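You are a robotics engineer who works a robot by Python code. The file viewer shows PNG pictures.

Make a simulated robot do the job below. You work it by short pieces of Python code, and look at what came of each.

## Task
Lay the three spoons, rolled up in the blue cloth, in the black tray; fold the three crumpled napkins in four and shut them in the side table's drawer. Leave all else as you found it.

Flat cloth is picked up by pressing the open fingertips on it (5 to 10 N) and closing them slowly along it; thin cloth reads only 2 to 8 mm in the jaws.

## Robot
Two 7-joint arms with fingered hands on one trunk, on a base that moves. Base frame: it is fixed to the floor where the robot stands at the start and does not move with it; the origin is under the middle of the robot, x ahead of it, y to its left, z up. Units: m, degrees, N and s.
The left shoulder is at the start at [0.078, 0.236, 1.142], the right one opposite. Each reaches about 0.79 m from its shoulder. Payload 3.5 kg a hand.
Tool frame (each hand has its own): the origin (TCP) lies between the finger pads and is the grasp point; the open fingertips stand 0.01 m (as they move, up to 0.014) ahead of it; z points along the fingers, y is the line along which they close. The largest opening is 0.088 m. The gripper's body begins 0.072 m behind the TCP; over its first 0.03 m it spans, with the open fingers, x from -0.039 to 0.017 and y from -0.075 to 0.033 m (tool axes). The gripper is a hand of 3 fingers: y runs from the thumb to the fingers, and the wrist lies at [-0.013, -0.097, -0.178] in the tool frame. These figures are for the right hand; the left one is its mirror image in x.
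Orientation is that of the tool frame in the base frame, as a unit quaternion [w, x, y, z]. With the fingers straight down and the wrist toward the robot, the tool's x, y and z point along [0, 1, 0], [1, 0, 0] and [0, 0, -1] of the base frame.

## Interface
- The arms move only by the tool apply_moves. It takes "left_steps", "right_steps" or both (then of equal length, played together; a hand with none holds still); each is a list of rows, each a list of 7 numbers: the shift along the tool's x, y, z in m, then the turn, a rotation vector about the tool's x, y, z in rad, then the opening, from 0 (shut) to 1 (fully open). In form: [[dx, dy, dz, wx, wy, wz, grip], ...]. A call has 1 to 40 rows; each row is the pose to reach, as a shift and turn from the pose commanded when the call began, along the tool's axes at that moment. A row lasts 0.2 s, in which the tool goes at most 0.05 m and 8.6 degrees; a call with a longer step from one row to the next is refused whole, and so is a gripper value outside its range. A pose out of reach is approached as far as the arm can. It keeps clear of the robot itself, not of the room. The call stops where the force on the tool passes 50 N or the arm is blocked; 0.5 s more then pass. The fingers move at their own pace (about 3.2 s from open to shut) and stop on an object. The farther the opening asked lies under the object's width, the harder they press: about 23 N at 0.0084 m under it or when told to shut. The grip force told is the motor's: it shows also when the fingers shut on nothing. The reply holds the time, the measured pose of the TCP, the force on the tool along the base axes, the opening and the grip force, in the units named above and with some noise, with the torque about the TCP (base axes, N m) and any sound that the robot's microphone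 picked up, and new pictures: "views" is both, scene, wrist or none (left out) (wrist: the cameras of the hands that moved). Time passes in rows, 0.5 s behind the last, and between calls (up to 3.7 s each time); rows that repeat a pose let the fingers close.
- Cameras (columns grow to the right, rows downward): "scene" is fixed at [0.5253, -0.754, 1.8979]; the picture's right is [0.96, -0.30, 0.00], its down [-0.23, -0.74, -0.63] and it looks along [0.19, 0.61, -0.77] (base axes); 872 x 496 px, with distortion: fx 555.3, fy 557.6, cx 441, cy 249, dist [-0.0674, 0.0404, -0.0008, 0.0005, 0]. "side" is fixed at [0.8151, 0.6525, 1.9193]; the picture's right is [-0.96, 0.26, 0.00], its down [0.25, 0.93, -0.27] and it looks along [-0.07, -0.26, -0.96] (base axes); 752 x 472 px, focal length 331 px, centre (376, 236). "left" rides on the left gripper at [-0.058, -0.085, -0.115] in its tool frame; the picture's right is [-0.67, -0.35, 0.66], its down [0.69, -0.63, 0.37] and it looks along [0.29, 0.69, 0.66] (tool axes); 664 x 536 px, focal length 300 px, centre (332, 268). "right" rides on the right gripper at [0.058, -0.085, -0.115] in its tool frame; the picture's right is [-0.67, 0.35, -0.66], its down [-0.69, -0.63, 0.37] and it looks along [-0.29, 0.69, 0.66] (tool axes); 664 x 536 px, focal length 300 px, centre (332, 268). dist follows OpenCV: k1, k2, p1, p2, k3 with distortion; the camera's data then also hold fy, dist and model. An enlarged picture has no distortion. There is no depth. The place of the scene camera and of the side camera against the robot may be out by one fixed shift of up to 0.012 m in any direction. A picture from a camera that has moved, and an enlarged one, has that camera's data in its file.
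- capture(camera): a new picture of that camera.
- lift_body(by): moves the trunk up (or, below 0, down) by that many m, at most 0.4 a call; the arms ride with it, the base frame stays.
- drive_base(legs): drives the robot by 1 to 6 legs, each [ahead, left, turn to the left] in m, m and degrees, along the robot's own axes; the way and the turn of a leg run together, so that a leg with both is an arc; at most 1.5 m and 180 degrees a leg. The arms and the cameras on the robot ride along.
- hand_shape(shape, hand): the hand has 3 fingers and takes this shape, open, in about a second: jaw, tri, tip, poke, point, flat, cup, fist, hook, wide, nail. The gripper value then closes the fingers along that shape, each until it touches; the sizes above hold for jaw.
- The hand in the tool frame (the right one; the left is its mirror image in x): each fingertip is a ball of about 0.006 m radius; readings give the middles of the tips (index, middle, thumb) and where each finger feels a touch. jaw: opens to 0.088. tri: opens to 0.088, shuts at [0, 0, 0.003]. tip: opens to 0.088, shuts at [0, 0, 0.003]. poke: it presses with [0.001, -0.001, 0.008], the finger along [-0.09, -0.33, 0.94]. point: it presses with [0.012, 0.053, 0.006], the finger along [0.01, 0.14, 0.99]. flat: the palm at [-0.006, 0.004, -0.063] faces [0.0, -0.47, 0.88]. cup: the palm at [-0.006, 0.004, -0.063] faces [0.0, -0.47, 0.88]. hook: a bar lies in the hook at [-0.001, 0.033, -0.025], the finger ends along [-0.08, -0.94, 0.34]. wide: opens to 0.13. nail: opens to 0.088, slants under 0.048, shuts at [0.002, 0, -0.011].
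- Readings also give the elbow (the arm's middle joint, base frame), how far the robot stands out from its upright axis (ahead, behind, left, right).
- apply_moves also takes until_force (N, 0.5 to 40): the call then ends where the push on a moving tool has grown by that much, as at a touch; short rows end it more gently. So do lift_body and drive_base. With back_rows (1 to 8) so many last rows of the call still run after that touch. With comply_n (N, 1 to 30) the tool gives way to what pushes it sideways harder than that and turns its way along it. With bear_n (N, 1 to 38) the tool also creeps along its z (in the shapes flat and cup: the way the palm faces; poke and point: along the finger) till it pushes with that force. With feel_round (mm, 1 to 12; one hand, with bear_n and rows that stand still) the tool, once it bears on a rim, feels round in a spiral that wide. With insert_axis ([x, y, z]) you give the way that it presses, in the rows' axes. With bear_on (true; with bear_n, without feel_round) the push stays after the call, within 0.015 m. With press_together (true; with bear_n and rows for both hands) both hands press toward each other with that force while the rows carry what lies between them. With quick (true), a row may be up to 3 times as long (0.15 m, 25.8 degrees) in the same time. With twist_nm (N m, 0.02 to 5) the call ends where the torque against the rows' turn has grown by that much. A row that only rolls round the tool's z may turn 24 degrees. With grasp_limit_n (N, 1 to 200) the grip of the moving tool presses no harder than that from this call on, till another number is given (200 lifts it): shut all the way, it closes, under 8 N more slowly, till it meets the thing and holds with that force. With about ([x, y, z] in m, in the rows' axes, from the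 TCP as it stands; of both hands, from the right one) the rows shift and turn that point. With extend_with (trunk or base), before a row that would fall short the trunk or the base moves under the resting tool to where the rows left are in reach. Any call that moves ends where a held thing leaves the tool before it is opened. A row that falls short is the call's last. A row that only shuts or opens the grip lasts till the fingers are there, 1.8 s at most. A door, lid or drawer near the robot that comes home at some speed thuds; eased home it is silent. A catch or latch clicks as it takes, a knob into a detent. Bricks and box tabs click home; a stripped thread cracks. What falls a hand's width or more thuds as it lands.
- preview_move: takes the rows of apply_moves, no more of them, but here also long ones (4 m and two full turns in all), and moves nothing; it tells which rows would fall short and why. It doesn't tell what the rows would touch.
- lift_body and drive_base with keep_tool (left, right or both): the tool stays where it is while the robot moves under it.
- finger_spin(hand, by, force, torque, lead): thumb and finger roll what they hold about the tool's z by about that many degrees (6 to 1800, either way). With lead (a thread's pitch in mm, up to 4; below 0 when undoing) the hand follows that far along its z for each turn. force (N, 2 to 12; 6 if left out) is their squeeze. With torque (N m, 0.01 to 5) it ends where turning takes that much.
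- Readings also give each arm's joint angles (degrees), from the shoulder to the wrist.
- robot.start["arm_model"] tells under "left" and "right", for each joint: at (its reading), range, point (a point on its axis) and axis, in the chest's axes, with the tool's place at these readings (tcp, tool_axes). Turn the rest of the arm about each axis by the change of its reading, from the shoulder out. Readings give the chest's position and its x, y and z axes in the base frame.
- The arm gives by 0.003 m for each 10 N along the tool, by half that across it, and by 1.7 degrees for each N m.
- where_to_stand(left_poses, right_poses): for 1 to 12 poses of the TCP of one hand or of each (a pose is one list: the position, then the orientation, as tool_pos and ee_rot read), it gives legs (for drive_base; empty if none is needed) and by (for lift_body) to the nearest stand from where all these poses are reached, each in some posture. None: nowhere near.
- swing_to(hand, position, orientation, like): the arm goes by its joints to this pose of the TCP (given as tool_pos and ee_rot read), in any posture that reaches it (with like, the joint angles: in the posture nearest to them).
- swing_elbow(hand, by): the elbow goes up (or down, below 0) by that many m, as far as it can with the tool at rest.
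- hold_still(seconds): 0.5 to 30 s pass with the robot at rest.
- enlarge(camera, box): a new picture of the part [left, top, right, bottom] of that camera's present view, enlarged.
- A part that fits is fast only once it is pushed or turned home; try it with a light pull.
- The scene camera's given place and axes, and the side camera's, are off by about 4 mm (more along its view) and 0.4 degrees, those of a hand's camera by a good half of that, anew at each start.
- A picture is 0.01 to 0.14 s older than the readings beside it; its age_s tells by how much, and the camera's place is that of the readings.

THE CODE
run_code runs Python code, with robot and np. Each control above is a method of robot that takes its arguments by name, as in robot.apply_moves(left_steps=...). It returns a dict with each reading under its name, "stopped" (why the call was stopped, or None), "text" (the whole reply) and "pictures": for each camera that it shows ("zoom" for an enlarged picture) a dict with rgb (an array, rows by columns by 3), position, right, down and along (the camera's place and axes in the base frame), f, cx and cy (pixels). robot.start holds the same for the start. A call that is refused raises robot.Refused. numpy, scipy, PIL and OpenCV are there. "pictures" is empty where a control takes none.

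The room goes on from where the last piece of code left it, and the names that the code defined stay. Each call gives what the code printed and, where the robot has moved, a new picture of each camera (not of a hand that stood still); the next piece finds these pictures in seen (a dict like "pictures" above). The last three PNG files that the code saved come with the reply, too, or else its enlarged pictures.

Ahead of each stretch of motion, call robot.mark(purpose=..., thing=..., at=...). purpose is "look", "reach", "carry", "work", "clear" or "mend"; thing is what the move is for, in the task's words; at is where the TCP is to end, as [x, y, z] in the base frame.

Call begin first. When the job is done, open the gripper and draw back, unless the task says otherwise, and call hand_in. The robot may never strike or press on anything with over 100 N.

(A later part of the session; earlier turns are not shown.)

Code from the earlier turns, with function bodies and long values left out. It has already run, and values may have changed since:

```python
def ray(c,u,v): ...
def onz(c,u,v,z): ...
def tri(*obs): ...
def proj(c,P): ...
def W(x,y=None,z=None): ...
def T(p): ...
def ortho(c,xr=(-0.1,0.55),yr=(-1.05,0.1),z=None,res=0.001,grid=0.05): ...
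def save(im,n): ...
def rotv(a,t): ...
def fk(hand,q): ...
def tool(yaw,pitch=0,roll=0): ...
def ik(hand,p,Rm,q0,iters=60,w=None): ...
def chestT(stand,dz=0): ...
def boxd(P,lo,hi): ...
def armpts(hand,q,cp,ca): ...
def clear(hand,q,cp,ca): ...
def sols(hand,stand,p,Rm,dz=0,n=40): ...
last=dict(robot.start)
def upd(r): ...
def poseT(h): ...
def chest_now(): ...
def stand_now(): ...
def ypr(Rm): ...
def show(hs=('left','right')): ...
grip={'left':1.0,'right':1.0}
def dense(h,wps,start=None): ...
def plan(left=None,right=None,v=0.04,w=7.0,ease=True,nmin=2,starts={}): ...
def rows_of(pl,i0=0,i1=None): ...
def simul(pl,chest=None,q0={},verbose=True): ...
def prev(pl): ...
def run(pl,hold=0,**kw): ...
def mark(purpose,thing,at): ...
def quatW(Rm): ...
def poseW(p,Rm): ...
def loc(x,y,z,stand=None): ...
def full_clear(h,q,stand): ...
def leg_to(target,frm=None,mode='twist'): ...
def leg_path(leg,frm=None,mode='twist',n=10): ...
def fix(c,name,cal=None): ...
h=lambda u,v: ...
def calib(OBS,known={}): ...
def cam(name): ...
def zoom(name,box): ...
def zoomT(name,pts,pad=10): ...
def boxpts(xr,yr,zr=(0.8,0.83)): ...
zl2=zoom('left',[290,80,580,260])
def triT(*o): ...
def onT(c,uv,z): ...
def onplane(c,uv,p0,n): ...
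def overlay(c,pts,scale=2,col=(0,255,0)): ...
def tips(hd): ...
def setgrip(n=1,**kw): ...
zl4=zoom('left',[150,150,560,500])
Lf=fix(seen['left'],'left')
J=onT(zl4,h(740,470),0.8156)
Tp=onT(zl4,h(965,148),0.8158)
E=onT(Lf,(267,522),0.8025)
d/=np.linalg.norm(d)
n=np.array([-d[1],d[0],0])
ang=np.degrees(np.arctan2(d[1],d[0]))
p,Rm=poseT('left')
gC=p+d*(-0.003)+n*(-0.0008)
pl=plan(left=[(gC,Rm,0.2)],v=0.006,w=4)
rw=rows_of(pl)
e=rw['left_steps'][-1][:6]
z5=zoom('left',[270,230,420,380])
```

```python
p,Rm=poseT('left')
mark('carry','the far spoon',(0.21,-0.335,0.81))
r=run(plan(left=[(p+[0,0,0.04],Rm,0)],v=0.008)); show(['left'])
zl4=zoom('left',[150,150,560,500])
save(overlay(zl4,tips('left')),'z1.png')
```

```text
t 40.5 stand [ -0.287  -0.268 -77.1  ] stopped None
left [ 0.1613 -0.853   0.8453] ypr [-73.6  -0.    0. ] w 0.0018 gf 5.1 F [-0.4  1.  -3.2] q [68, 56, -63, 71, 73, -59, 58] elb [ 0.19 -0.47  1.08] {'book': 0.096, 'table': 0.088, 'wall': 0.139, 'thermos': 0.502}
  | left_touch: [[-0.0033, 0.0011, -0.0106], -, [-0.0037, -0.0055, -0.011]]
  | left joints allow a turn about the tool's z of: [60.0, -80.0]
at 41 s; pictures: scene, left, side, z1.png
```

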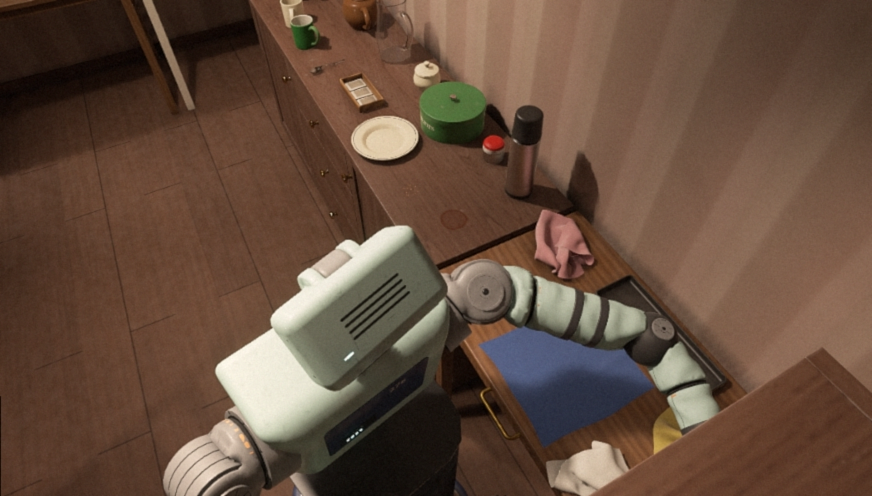

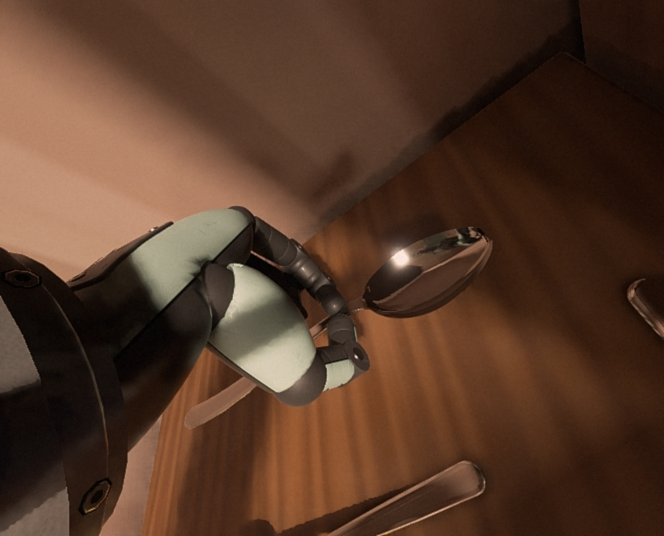

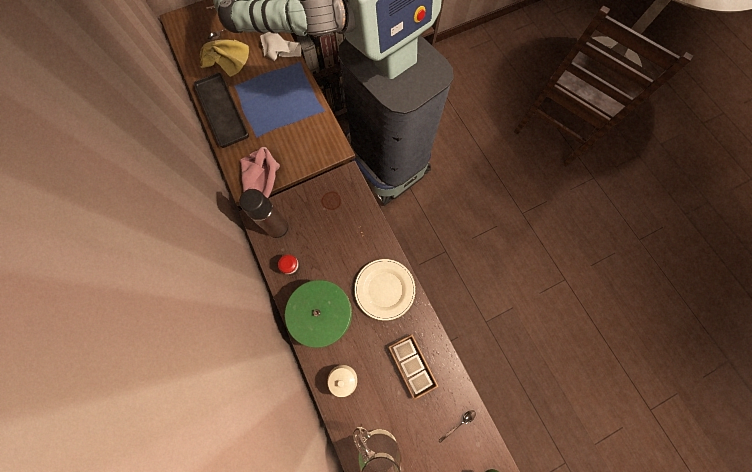

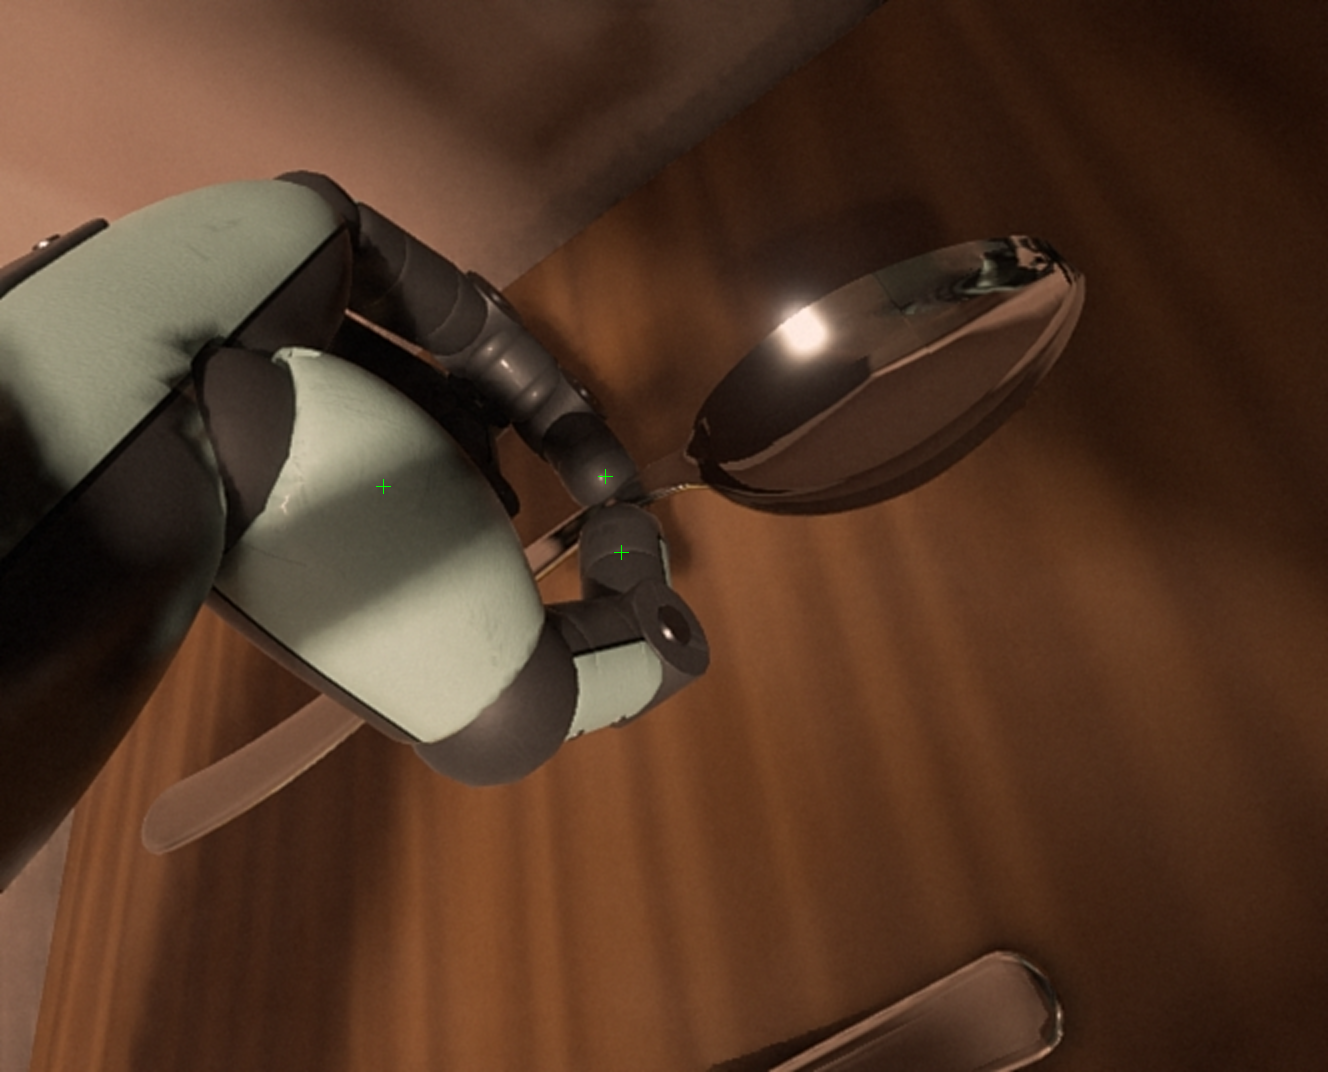

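```python
pl=plan(left=[((0.17,-0.78,0.90),tool(-88),0),((0.20,-0.50,0.895),tool(-150,0,-4),0),((0.205,-0.346,0.845),tool(-180,0,-8),0)],v=0.035,w=6)
simul(pl); prev(pl)
```

```text
left rows 20 bad [13, 14, 15, 16, 17] {'book': 0.097, 'table': 0.084, 'wall': 0.121, 'thermos': 0.32} q end [  76.  119. -116.  112.  157.  -75. -103.] elb [ 0.23 -0.2   1.23] max dq 23.0
every row is in reach
left fingertips at the last pose, as now bent (base frame): [[0.978, -0.279, 0.855], [0.988, -0.293, 0.891], [0.993, -0.278, 0.857]]
at 41 s; pictures: scene, side
```

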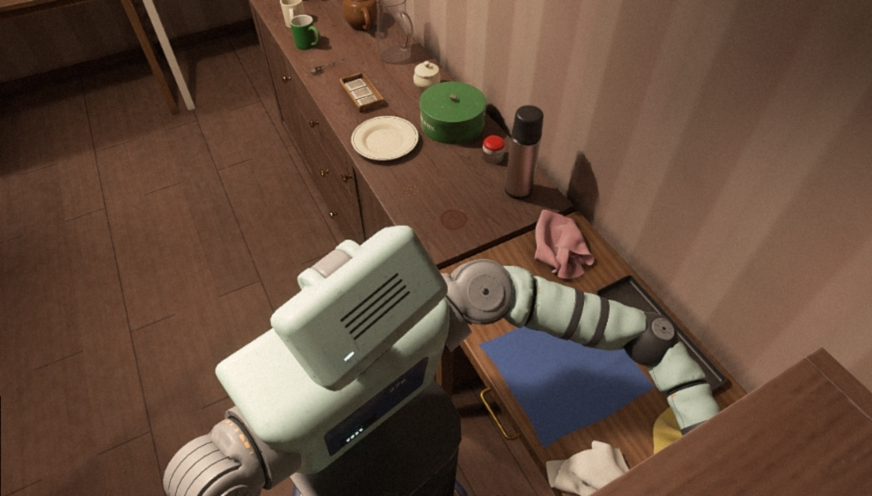

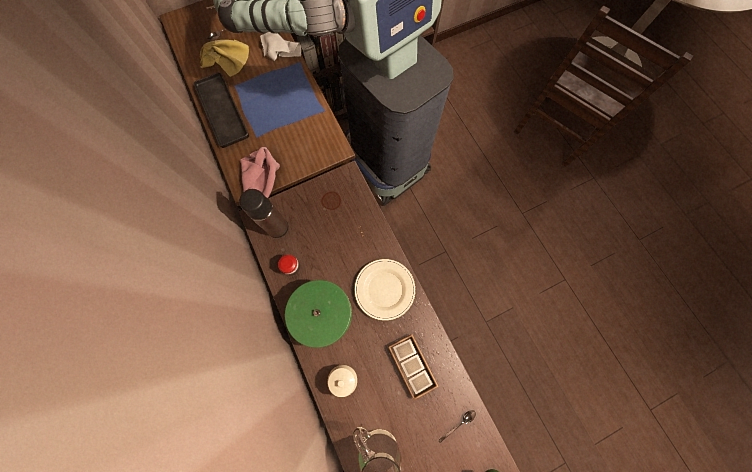

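```python
pl=plan(left=[((0.17,-0.78,0.90),tool(-85),0),((0.20,-0.46,0.89),tool(-135,0,-4),0),((0.205,-0.346,0.845),tool(-180,0,-8),0)],v=0.035,w=6)
simul(pl); prev(pl)
r=run(pl); show(['left'])
zl4=zoom('left',[100,130,560,500])
save(overlay(zl4,tips('left')),'z1.png')
zc1=zoomT('scene',boxpts((0.0,0.33),(-0.2,-0.52),(0.8,0.87))); save(overlay(zc1,tips('left')),'z2.png')
zs1=zoomT('side',boxpts((0.0,0.33),(-0.2,-0.52),(0.8,0.87))); save(overlay(zs1,tips('left')),'z3.png')
```

```text
left rows 21 bad [11, 12, 13, 14] {'book': 0.097, 'table': 0.084, 'wall': 0.119, 'thermos': 0.307} q end [  79.  119. -119.  112.  157.  -76. -102.] elb [ 0.23 -0.2   1.23] max dq 23.0
every row is in reach
left fingertips at the last pose, as now bent (base frame): [[0.978, -0.279, 0.855], [0.988, -0.293, 0.891], [0.993, -0.278, 0.857]]
t 45.2 stand [ -0.287  -0.268 -77.1  ] stopped None
left [ 0.2029 -0.3453  0.845 ] ypr [-179.8    0.1   -8.1] w 0.0018 gf 5.2 F [-2.1 -1.4  0.1] q [70, 120, -111, 113, 158, -74, -104] elb [ 0.23 -0.2   1.24] {'book': 0.346, 'table': 0.085, 'wall': 0.125, 'thermos': 0.321}
  | left_touch: [[-0.0035, 0.0009, -0.0113], -, [-0.0028, -0.0049, -0.0109]]
  | left joints allow a turn about the tool's z of: [140.0, -110.0]
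at 45 s; pictures: scene, left, side, z1.png, z2.png, z3.png
```

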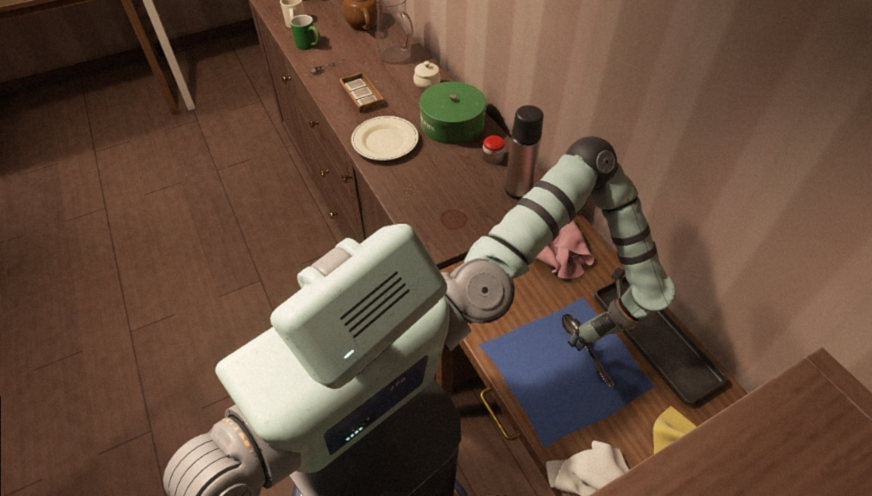

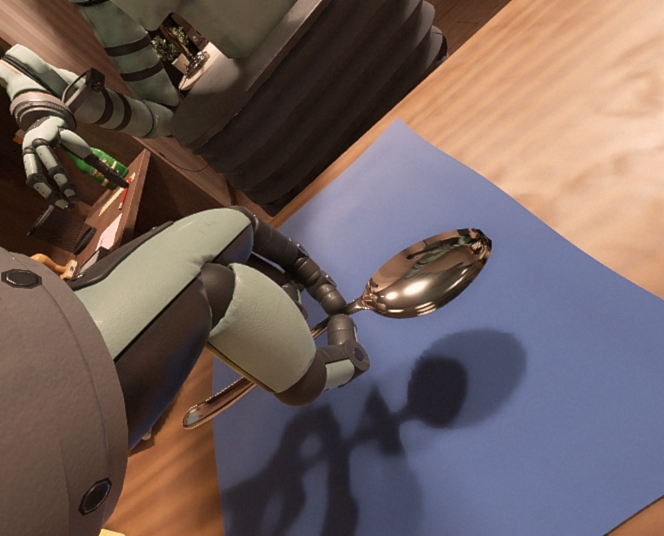

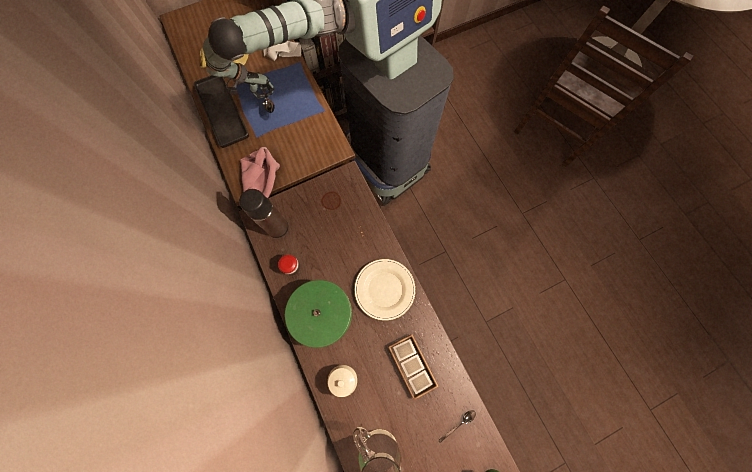

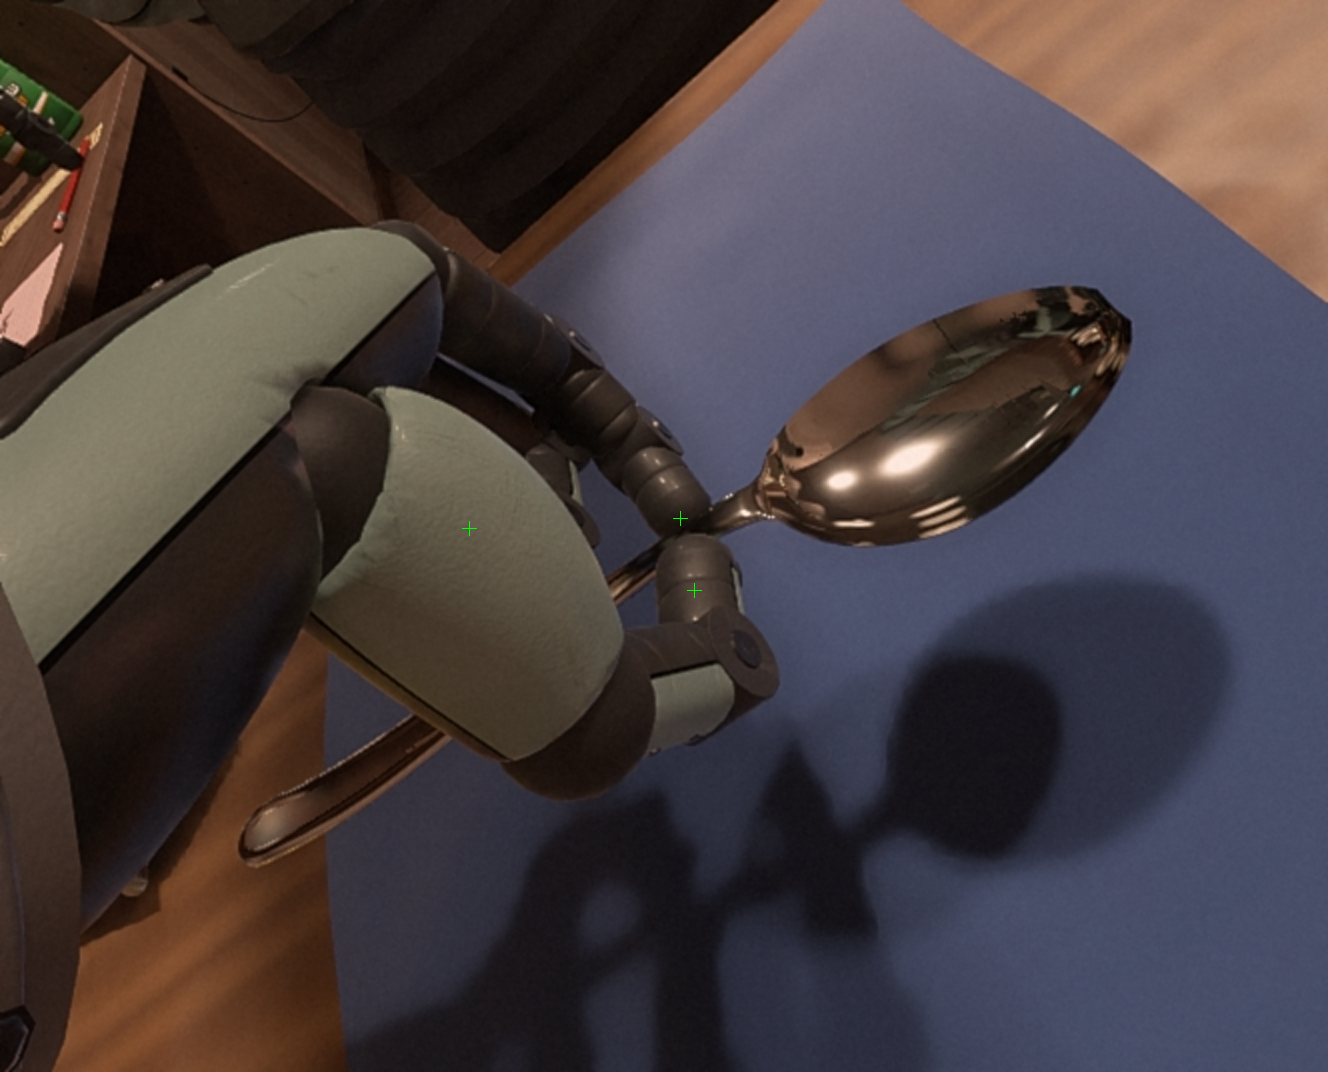

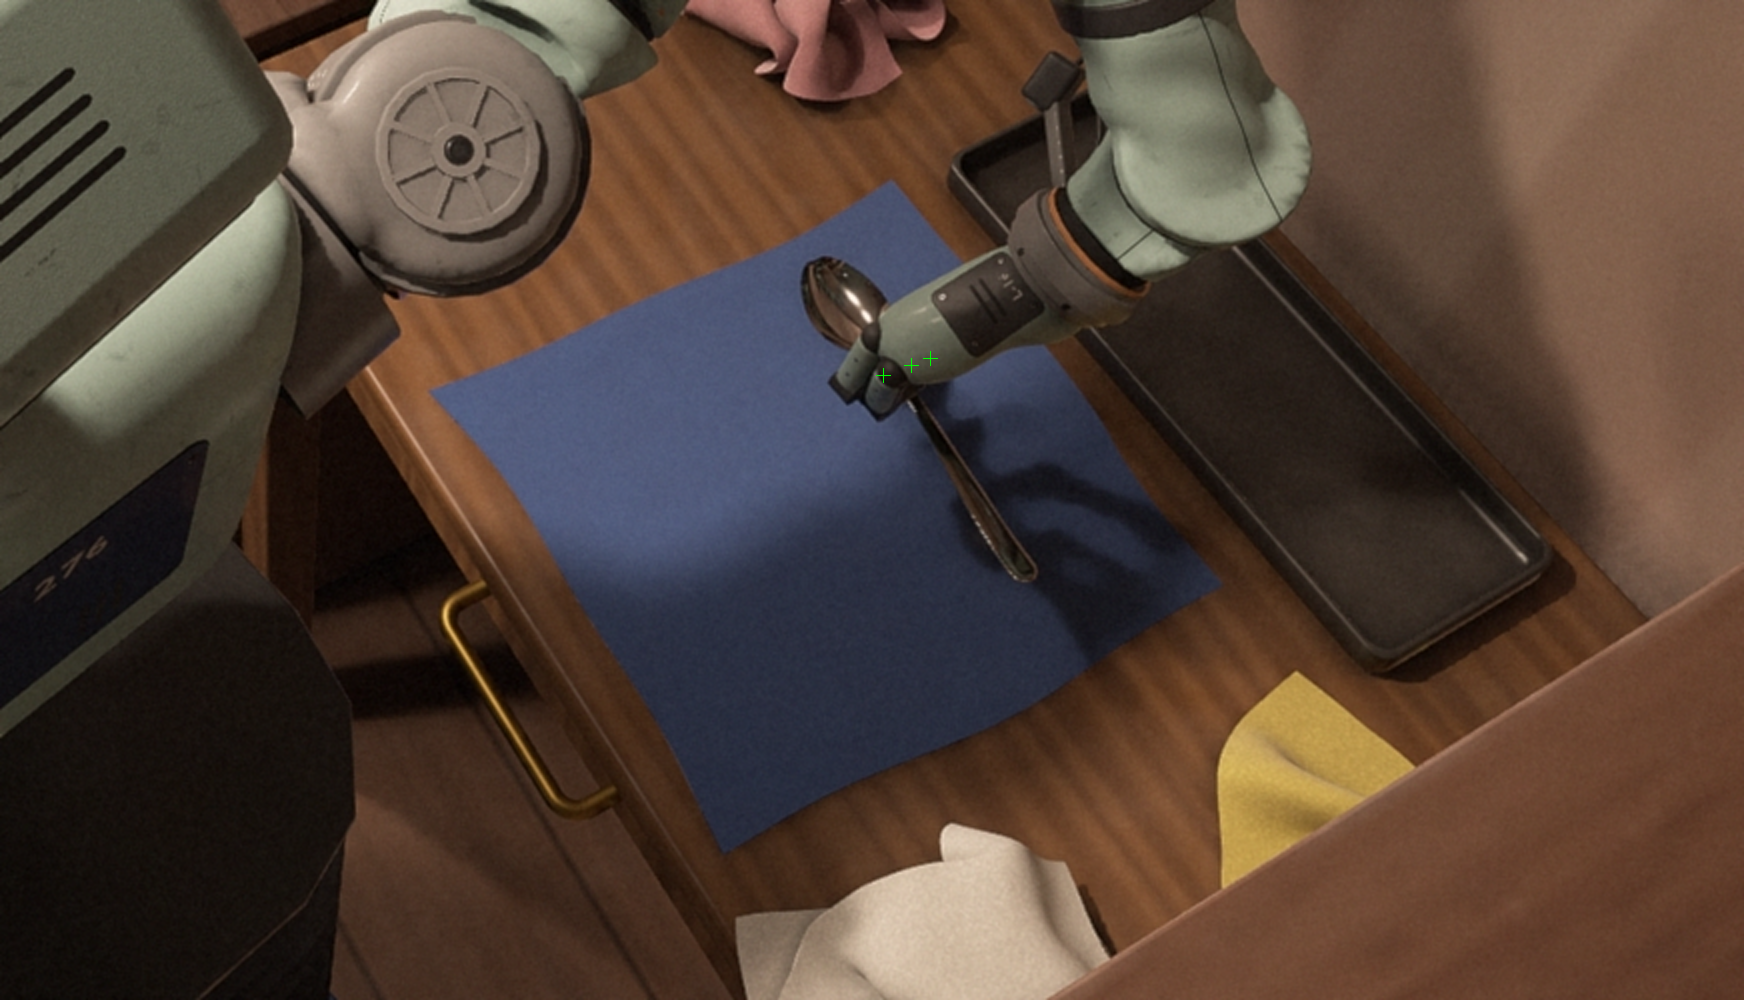

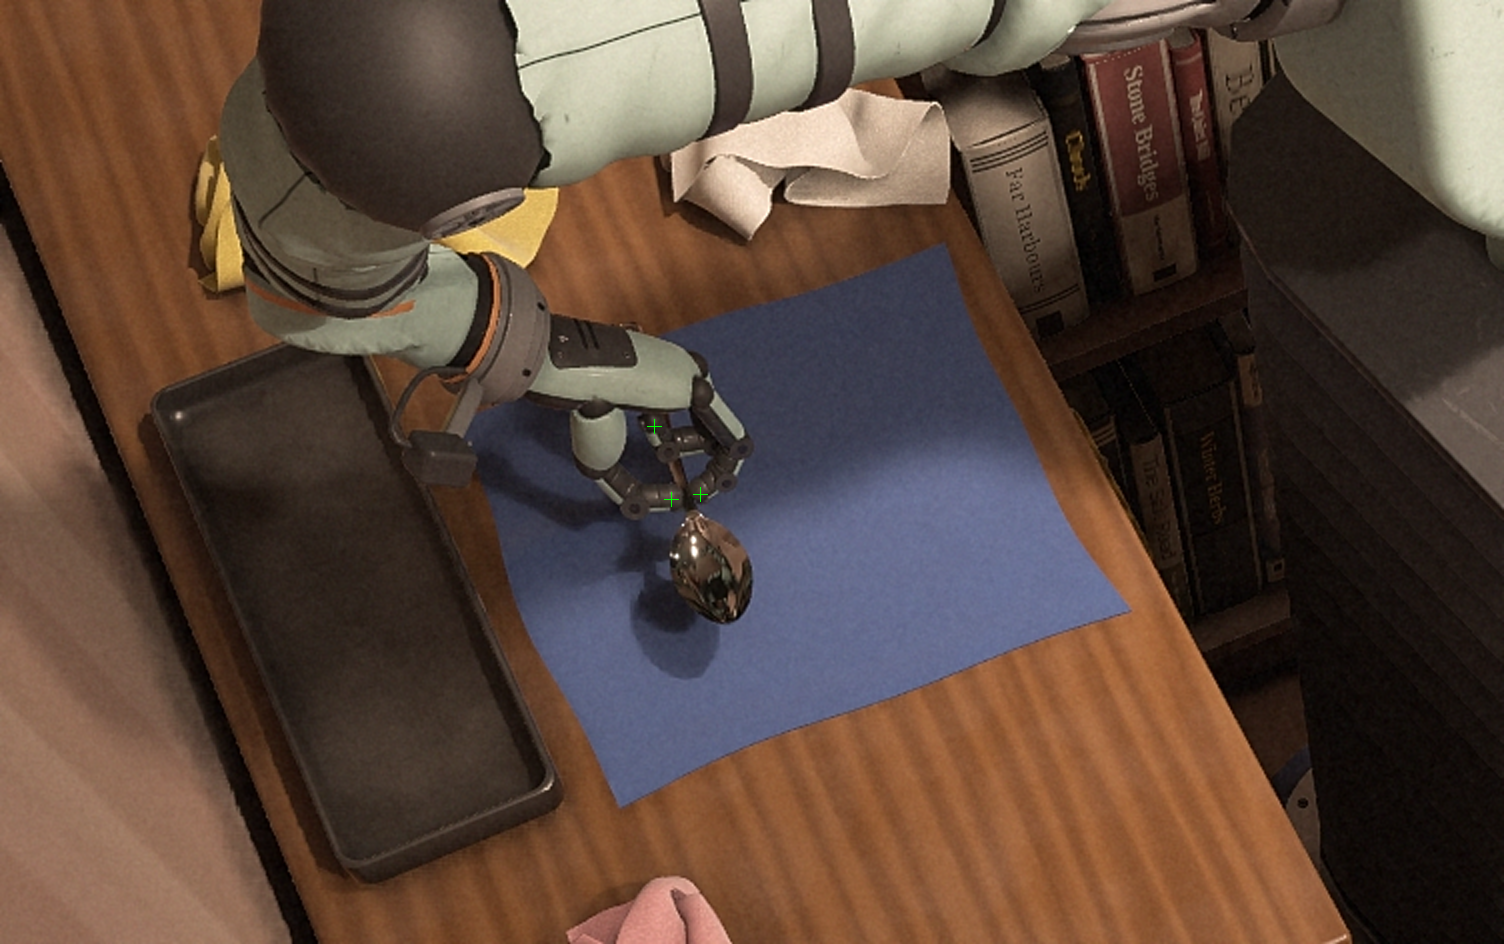

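```python
tp,e1=triT((zl4,*h(1115,300)),(zc1,*h(817,258)),(zs1,*h(733,622)))
en,e2=triT((zl4,*h(242,852)),(zc1,*h(1028,580)))
jn,e3=triT((zl4,*h(765,498)),(zs1,*h(694,512)))
print(tp,e1,en,e2,jn,e3,tips('left'))
v=tp-en; print('len',np.linalg.norm(v),'yaw',np.degrees(np.arctan2(v[1],v[0])),'elev',np.degrees(np.arcsin(v[2]/np.linalg.norm(v))))
```

```text
[ 0.2123 -0.2695  0.8493] [0.001, 0.0015, 0.001] [ 0.1935 -0.4581  0.8522] [0.0005, 0.0005] [ 0.2064 -0.3284  0.8585] [0.002, 0.002] [array([ 0.1985, -0.3422,  0.8554]), array([ 0.2049, -0.3585,  0.8905]), array([ 0.2128, -0.3446,  0.8568])]
len 0.18949486596734486 yaw 84.32459723401904 elev -0.8497103434644837
at 45 s; pictures: none, as the robot has not moved
```

```python
Rp=tool(-174.3,0,-12.5)
pl=plan(left=[((0.2035,-0.3455,0.8075),Rp,0)],v=0.01,w=3)
rw=rows_of(pl); e=rw['left_steps'][-1][:6]; rw['left_steps']+=[e+[0.0],e+[0.24]]
r=upd(robot.apply_moves(**rw)); grip['left']=0.24; show(['left'])
mark('reach','the spoon by the bookcase',(0.048,-0.72,0.805))
pl=plan(left=[((0.2035,-0.348,0.86),tool(-174,0,-6),0.24),((0.14,-0.56,0.90),tool(-176),0.24),((0.06,-0.71,0.875),tool(-179.5),0.24),((0.049,-0.718,0.832),tool(-179.5),0.24)],v=[0.02,0.04,0.04,0.02])
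simul(pl); prev(pl)
```

```text
t 47.8 stand [ -0.287  -0.268 -77.1  ] stopped None
left [ 0.204  -0.3457  0.8072] ypr [-174.5   -0.3  -12.5] w 0.0212 gf 0.0 F [-0.8  1.9  0.1] q [67, 112, -114, 108, 160, -68, -104] elb [ 0.25 -0.23  1.22] {'book': 0.347, 'table': 0.046, 'wall': 0.12, 'thermos': 0.334}
  | left joints allow a turn about the tool's z of: [170.0, -120.0]
left rows 18 bad [] {'book': 0.079, 'table': 0.045, 'wall': 0.12, 'thermos': 0.315} q end [ 82.  62. -92.  77. 157. -69. -73.] elb [ 0.2  -0.47  1.13] max dq 8.0
every row is in reach
left fingertips at the last pose, as now bent (base frame): [[0.887, -0.677, 0.843], [0.909, -0.682, 0.874], [0.921, -0.67, 0.845]]
at 48 s; pictures: scene, left, side
```

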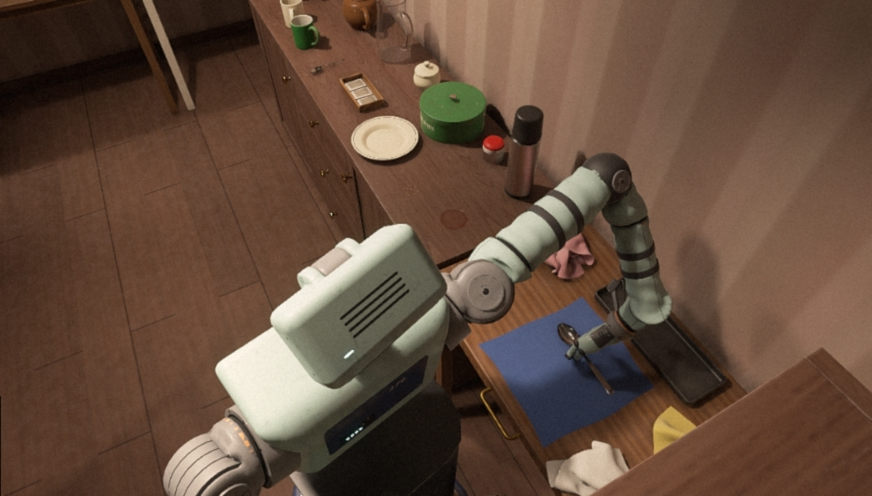

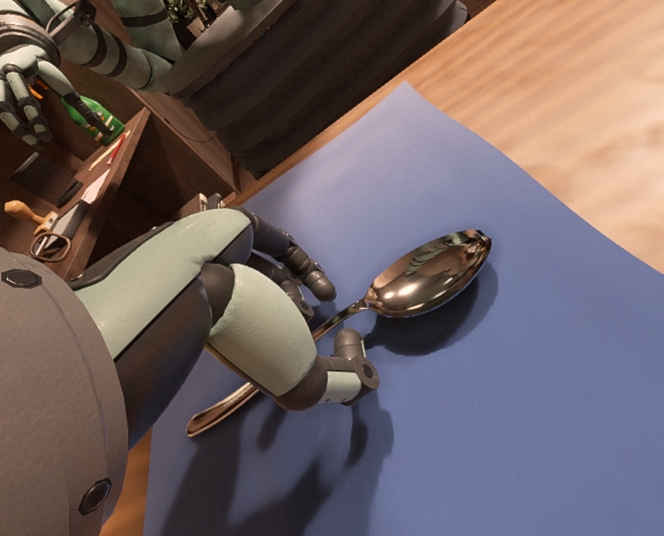

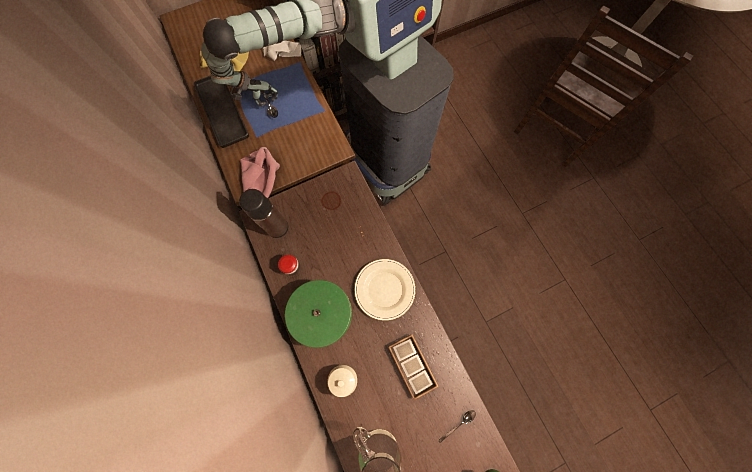

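```python
pl=plan(left=[((0.2035,-0.348,0.86),tool(-174,0,-6),0.24),((0.14,-0.56,0.90),tool(-176),0.24),((0.06,-0.712,0.875),tool(-179.5),0.24),((0.0485,-0.7205,0.825),tool(-179.5),0.24)],v=[0.02,0.04,0.04,0.02])
r=run(pl); show(['left'])
zl4=zoom('left',[150,150,560,500])
save(overlay(zl4,tips('left')+[(0.048,-0.7085,0.8165),(0.0494,-0.8353,0.803),(0.0463,-0.647,0.817)]),'z1.png')
```

```text
t 51.8 stand [ -0.287  -0.268 -77.1  ] stopped None
left [ 0.0492 -0.7212  0.826 ] ypr [-179.2    0.1    0.1] w 0.0216 gf 0.1 F [-1.7  0.   0.2] q [74, 62, -80, 78, 150, -73, -67] elb [ 0.2  -0.47  1.11] {'book': 0.08, 'table': 0.068, 'wall': 0.215, 'thermos': 0.5}
  | left joints allow a turn about the tool's z of: [190.0, -50.0]
at 52 s; pictures: scene, left, side, z1.png
```

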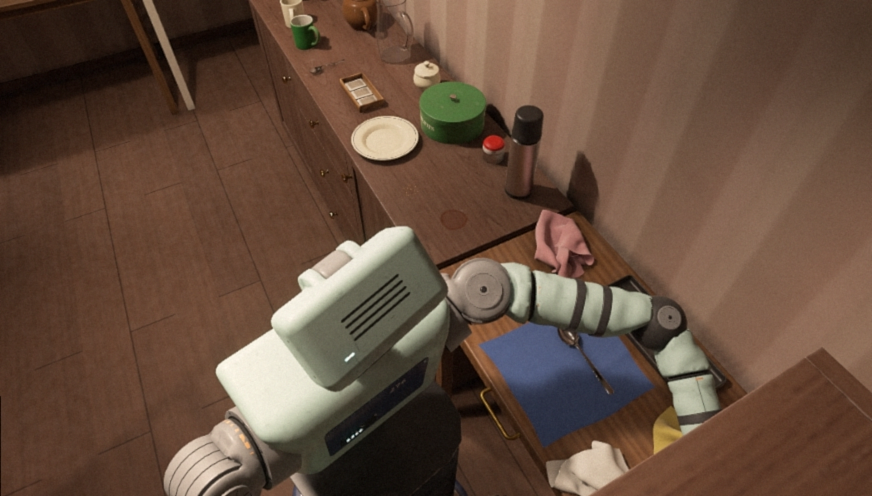

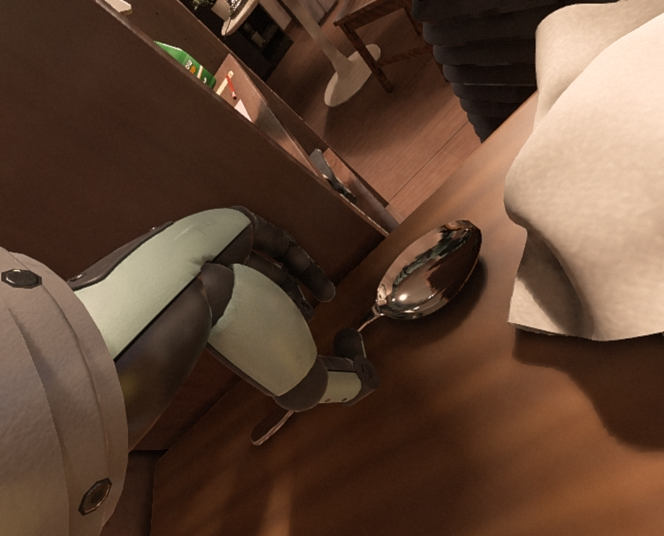

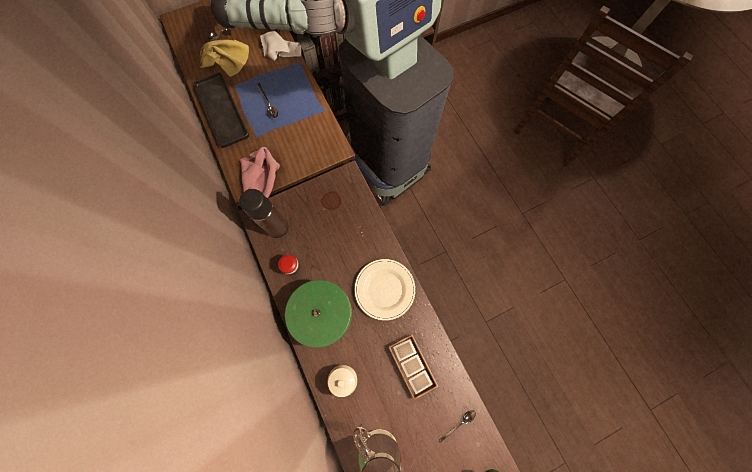

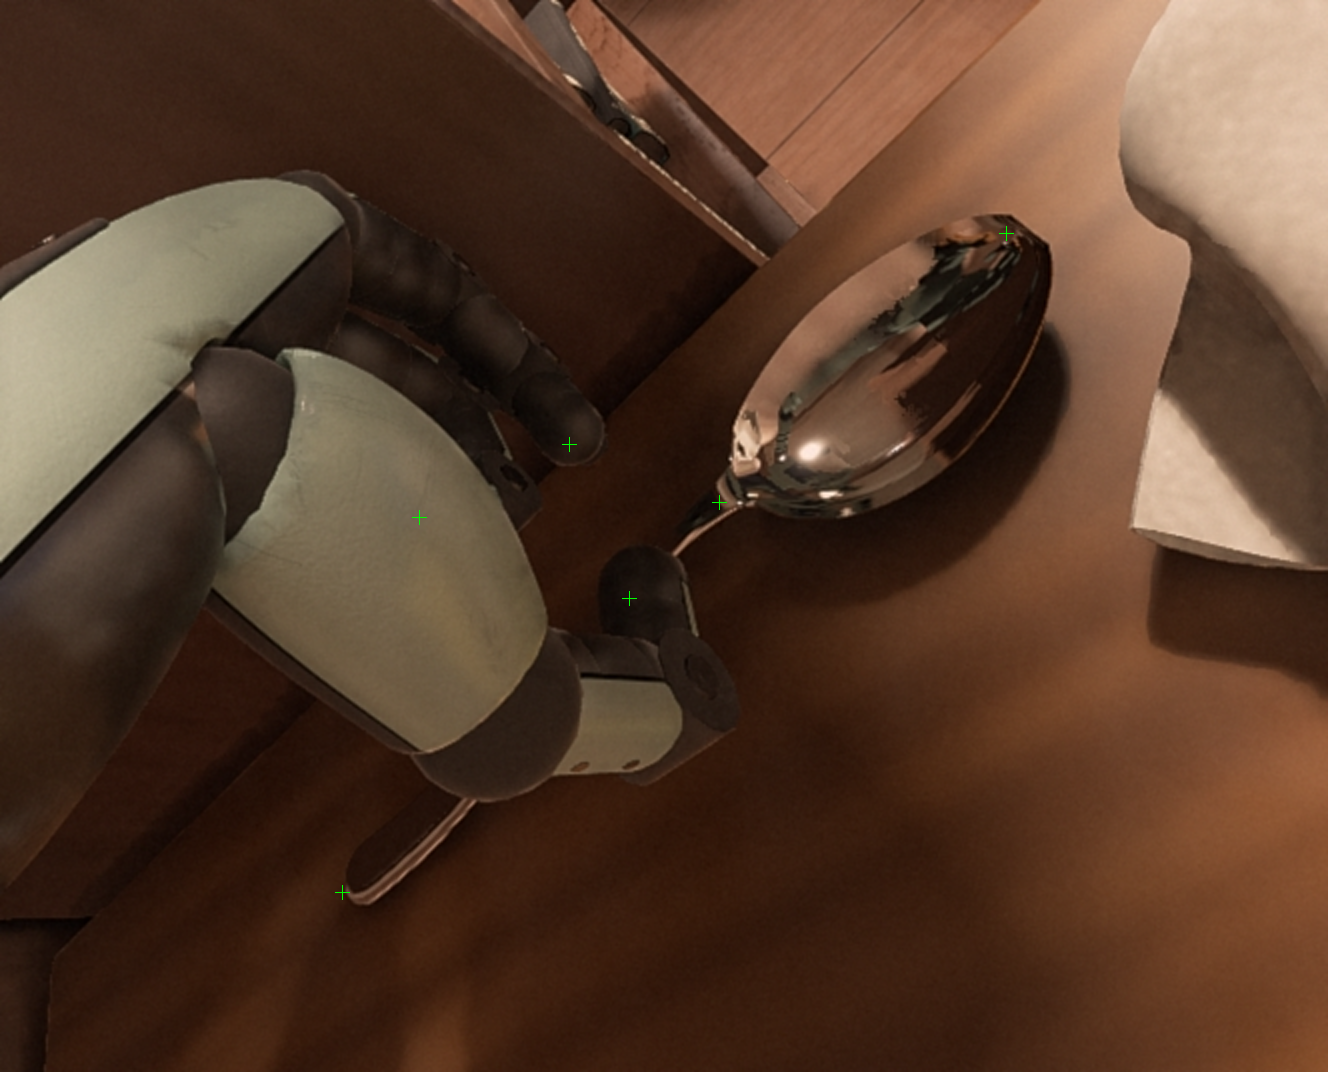

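```python
print(triT((zl4,*h(733,490)),(zl2,*h(932,592))))
def pinch(hd,p,Rm,g=0.2,lim=5,v=0.008,n=3):
    pl=plan(**{hd:[(p,Rm,g)]},v=v,w=4); rw=rows_of(pl); k=hd+'_steps'; e=rw[k][-1][:6]; rw[k]+=[e+[g]]+[e+[0.0]]*n
    r=upd(robot.apply_moves(**rw,grasp_limit_n=lim)); grip[hd]=0; return r
r=pinch('left',(0.0475,-0.7175,0.8048),tool(-179.5)); show(['left'])
zc1=zoomT('scene',boxpts((0.15,0.26),(-0.25,-0.48),(0.8,0.83))); save(overlay(zc1,[]),'z2.png')
zs1=zoomT('side',boxpts((0.15,0.26),(-0.25,-0.48),(0.8,0.83))); save(overlay(zs1,[]),'z3.png')
if last['left_finger_force']>3 and last['left_gripper_width']>0.0005:
    p,Rm=poseT('left'); mark('carry','the second spoon',(0.205,-0.345,0.812))
    r=run(plan(left=[(p+[0.003,0,0.03],Rm,0),((0.075,-0.71,0.895),Rm,0)],v=[0.008,0.02])); show(['left'])
```

```text
(array([ 0.0495, -0.7049,  0.8203]), [0.0012, 0.0012])
t 55.2 stand [ -0.287  -0.268 -77.1  ] stopped None
left [ 0.0478 -0.7176  0.8047] ypr [-179.7    0.2    0.1] w 0.0 gf 5.0 F [-0.9 -0.2  0.7] q [72, 60, -80, 76, 148, -72, -69] elb [ 0.2  -0.47  1.09] {'book': 0.078, 'table': 0.047, 'wall': 0.218, 'thermos': 0.5}
  | left joints allow a turn about the tool's z of: [180.0, -50.0]
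at 55 s; pictures: scene, left, side, z2.png, z3.png
```

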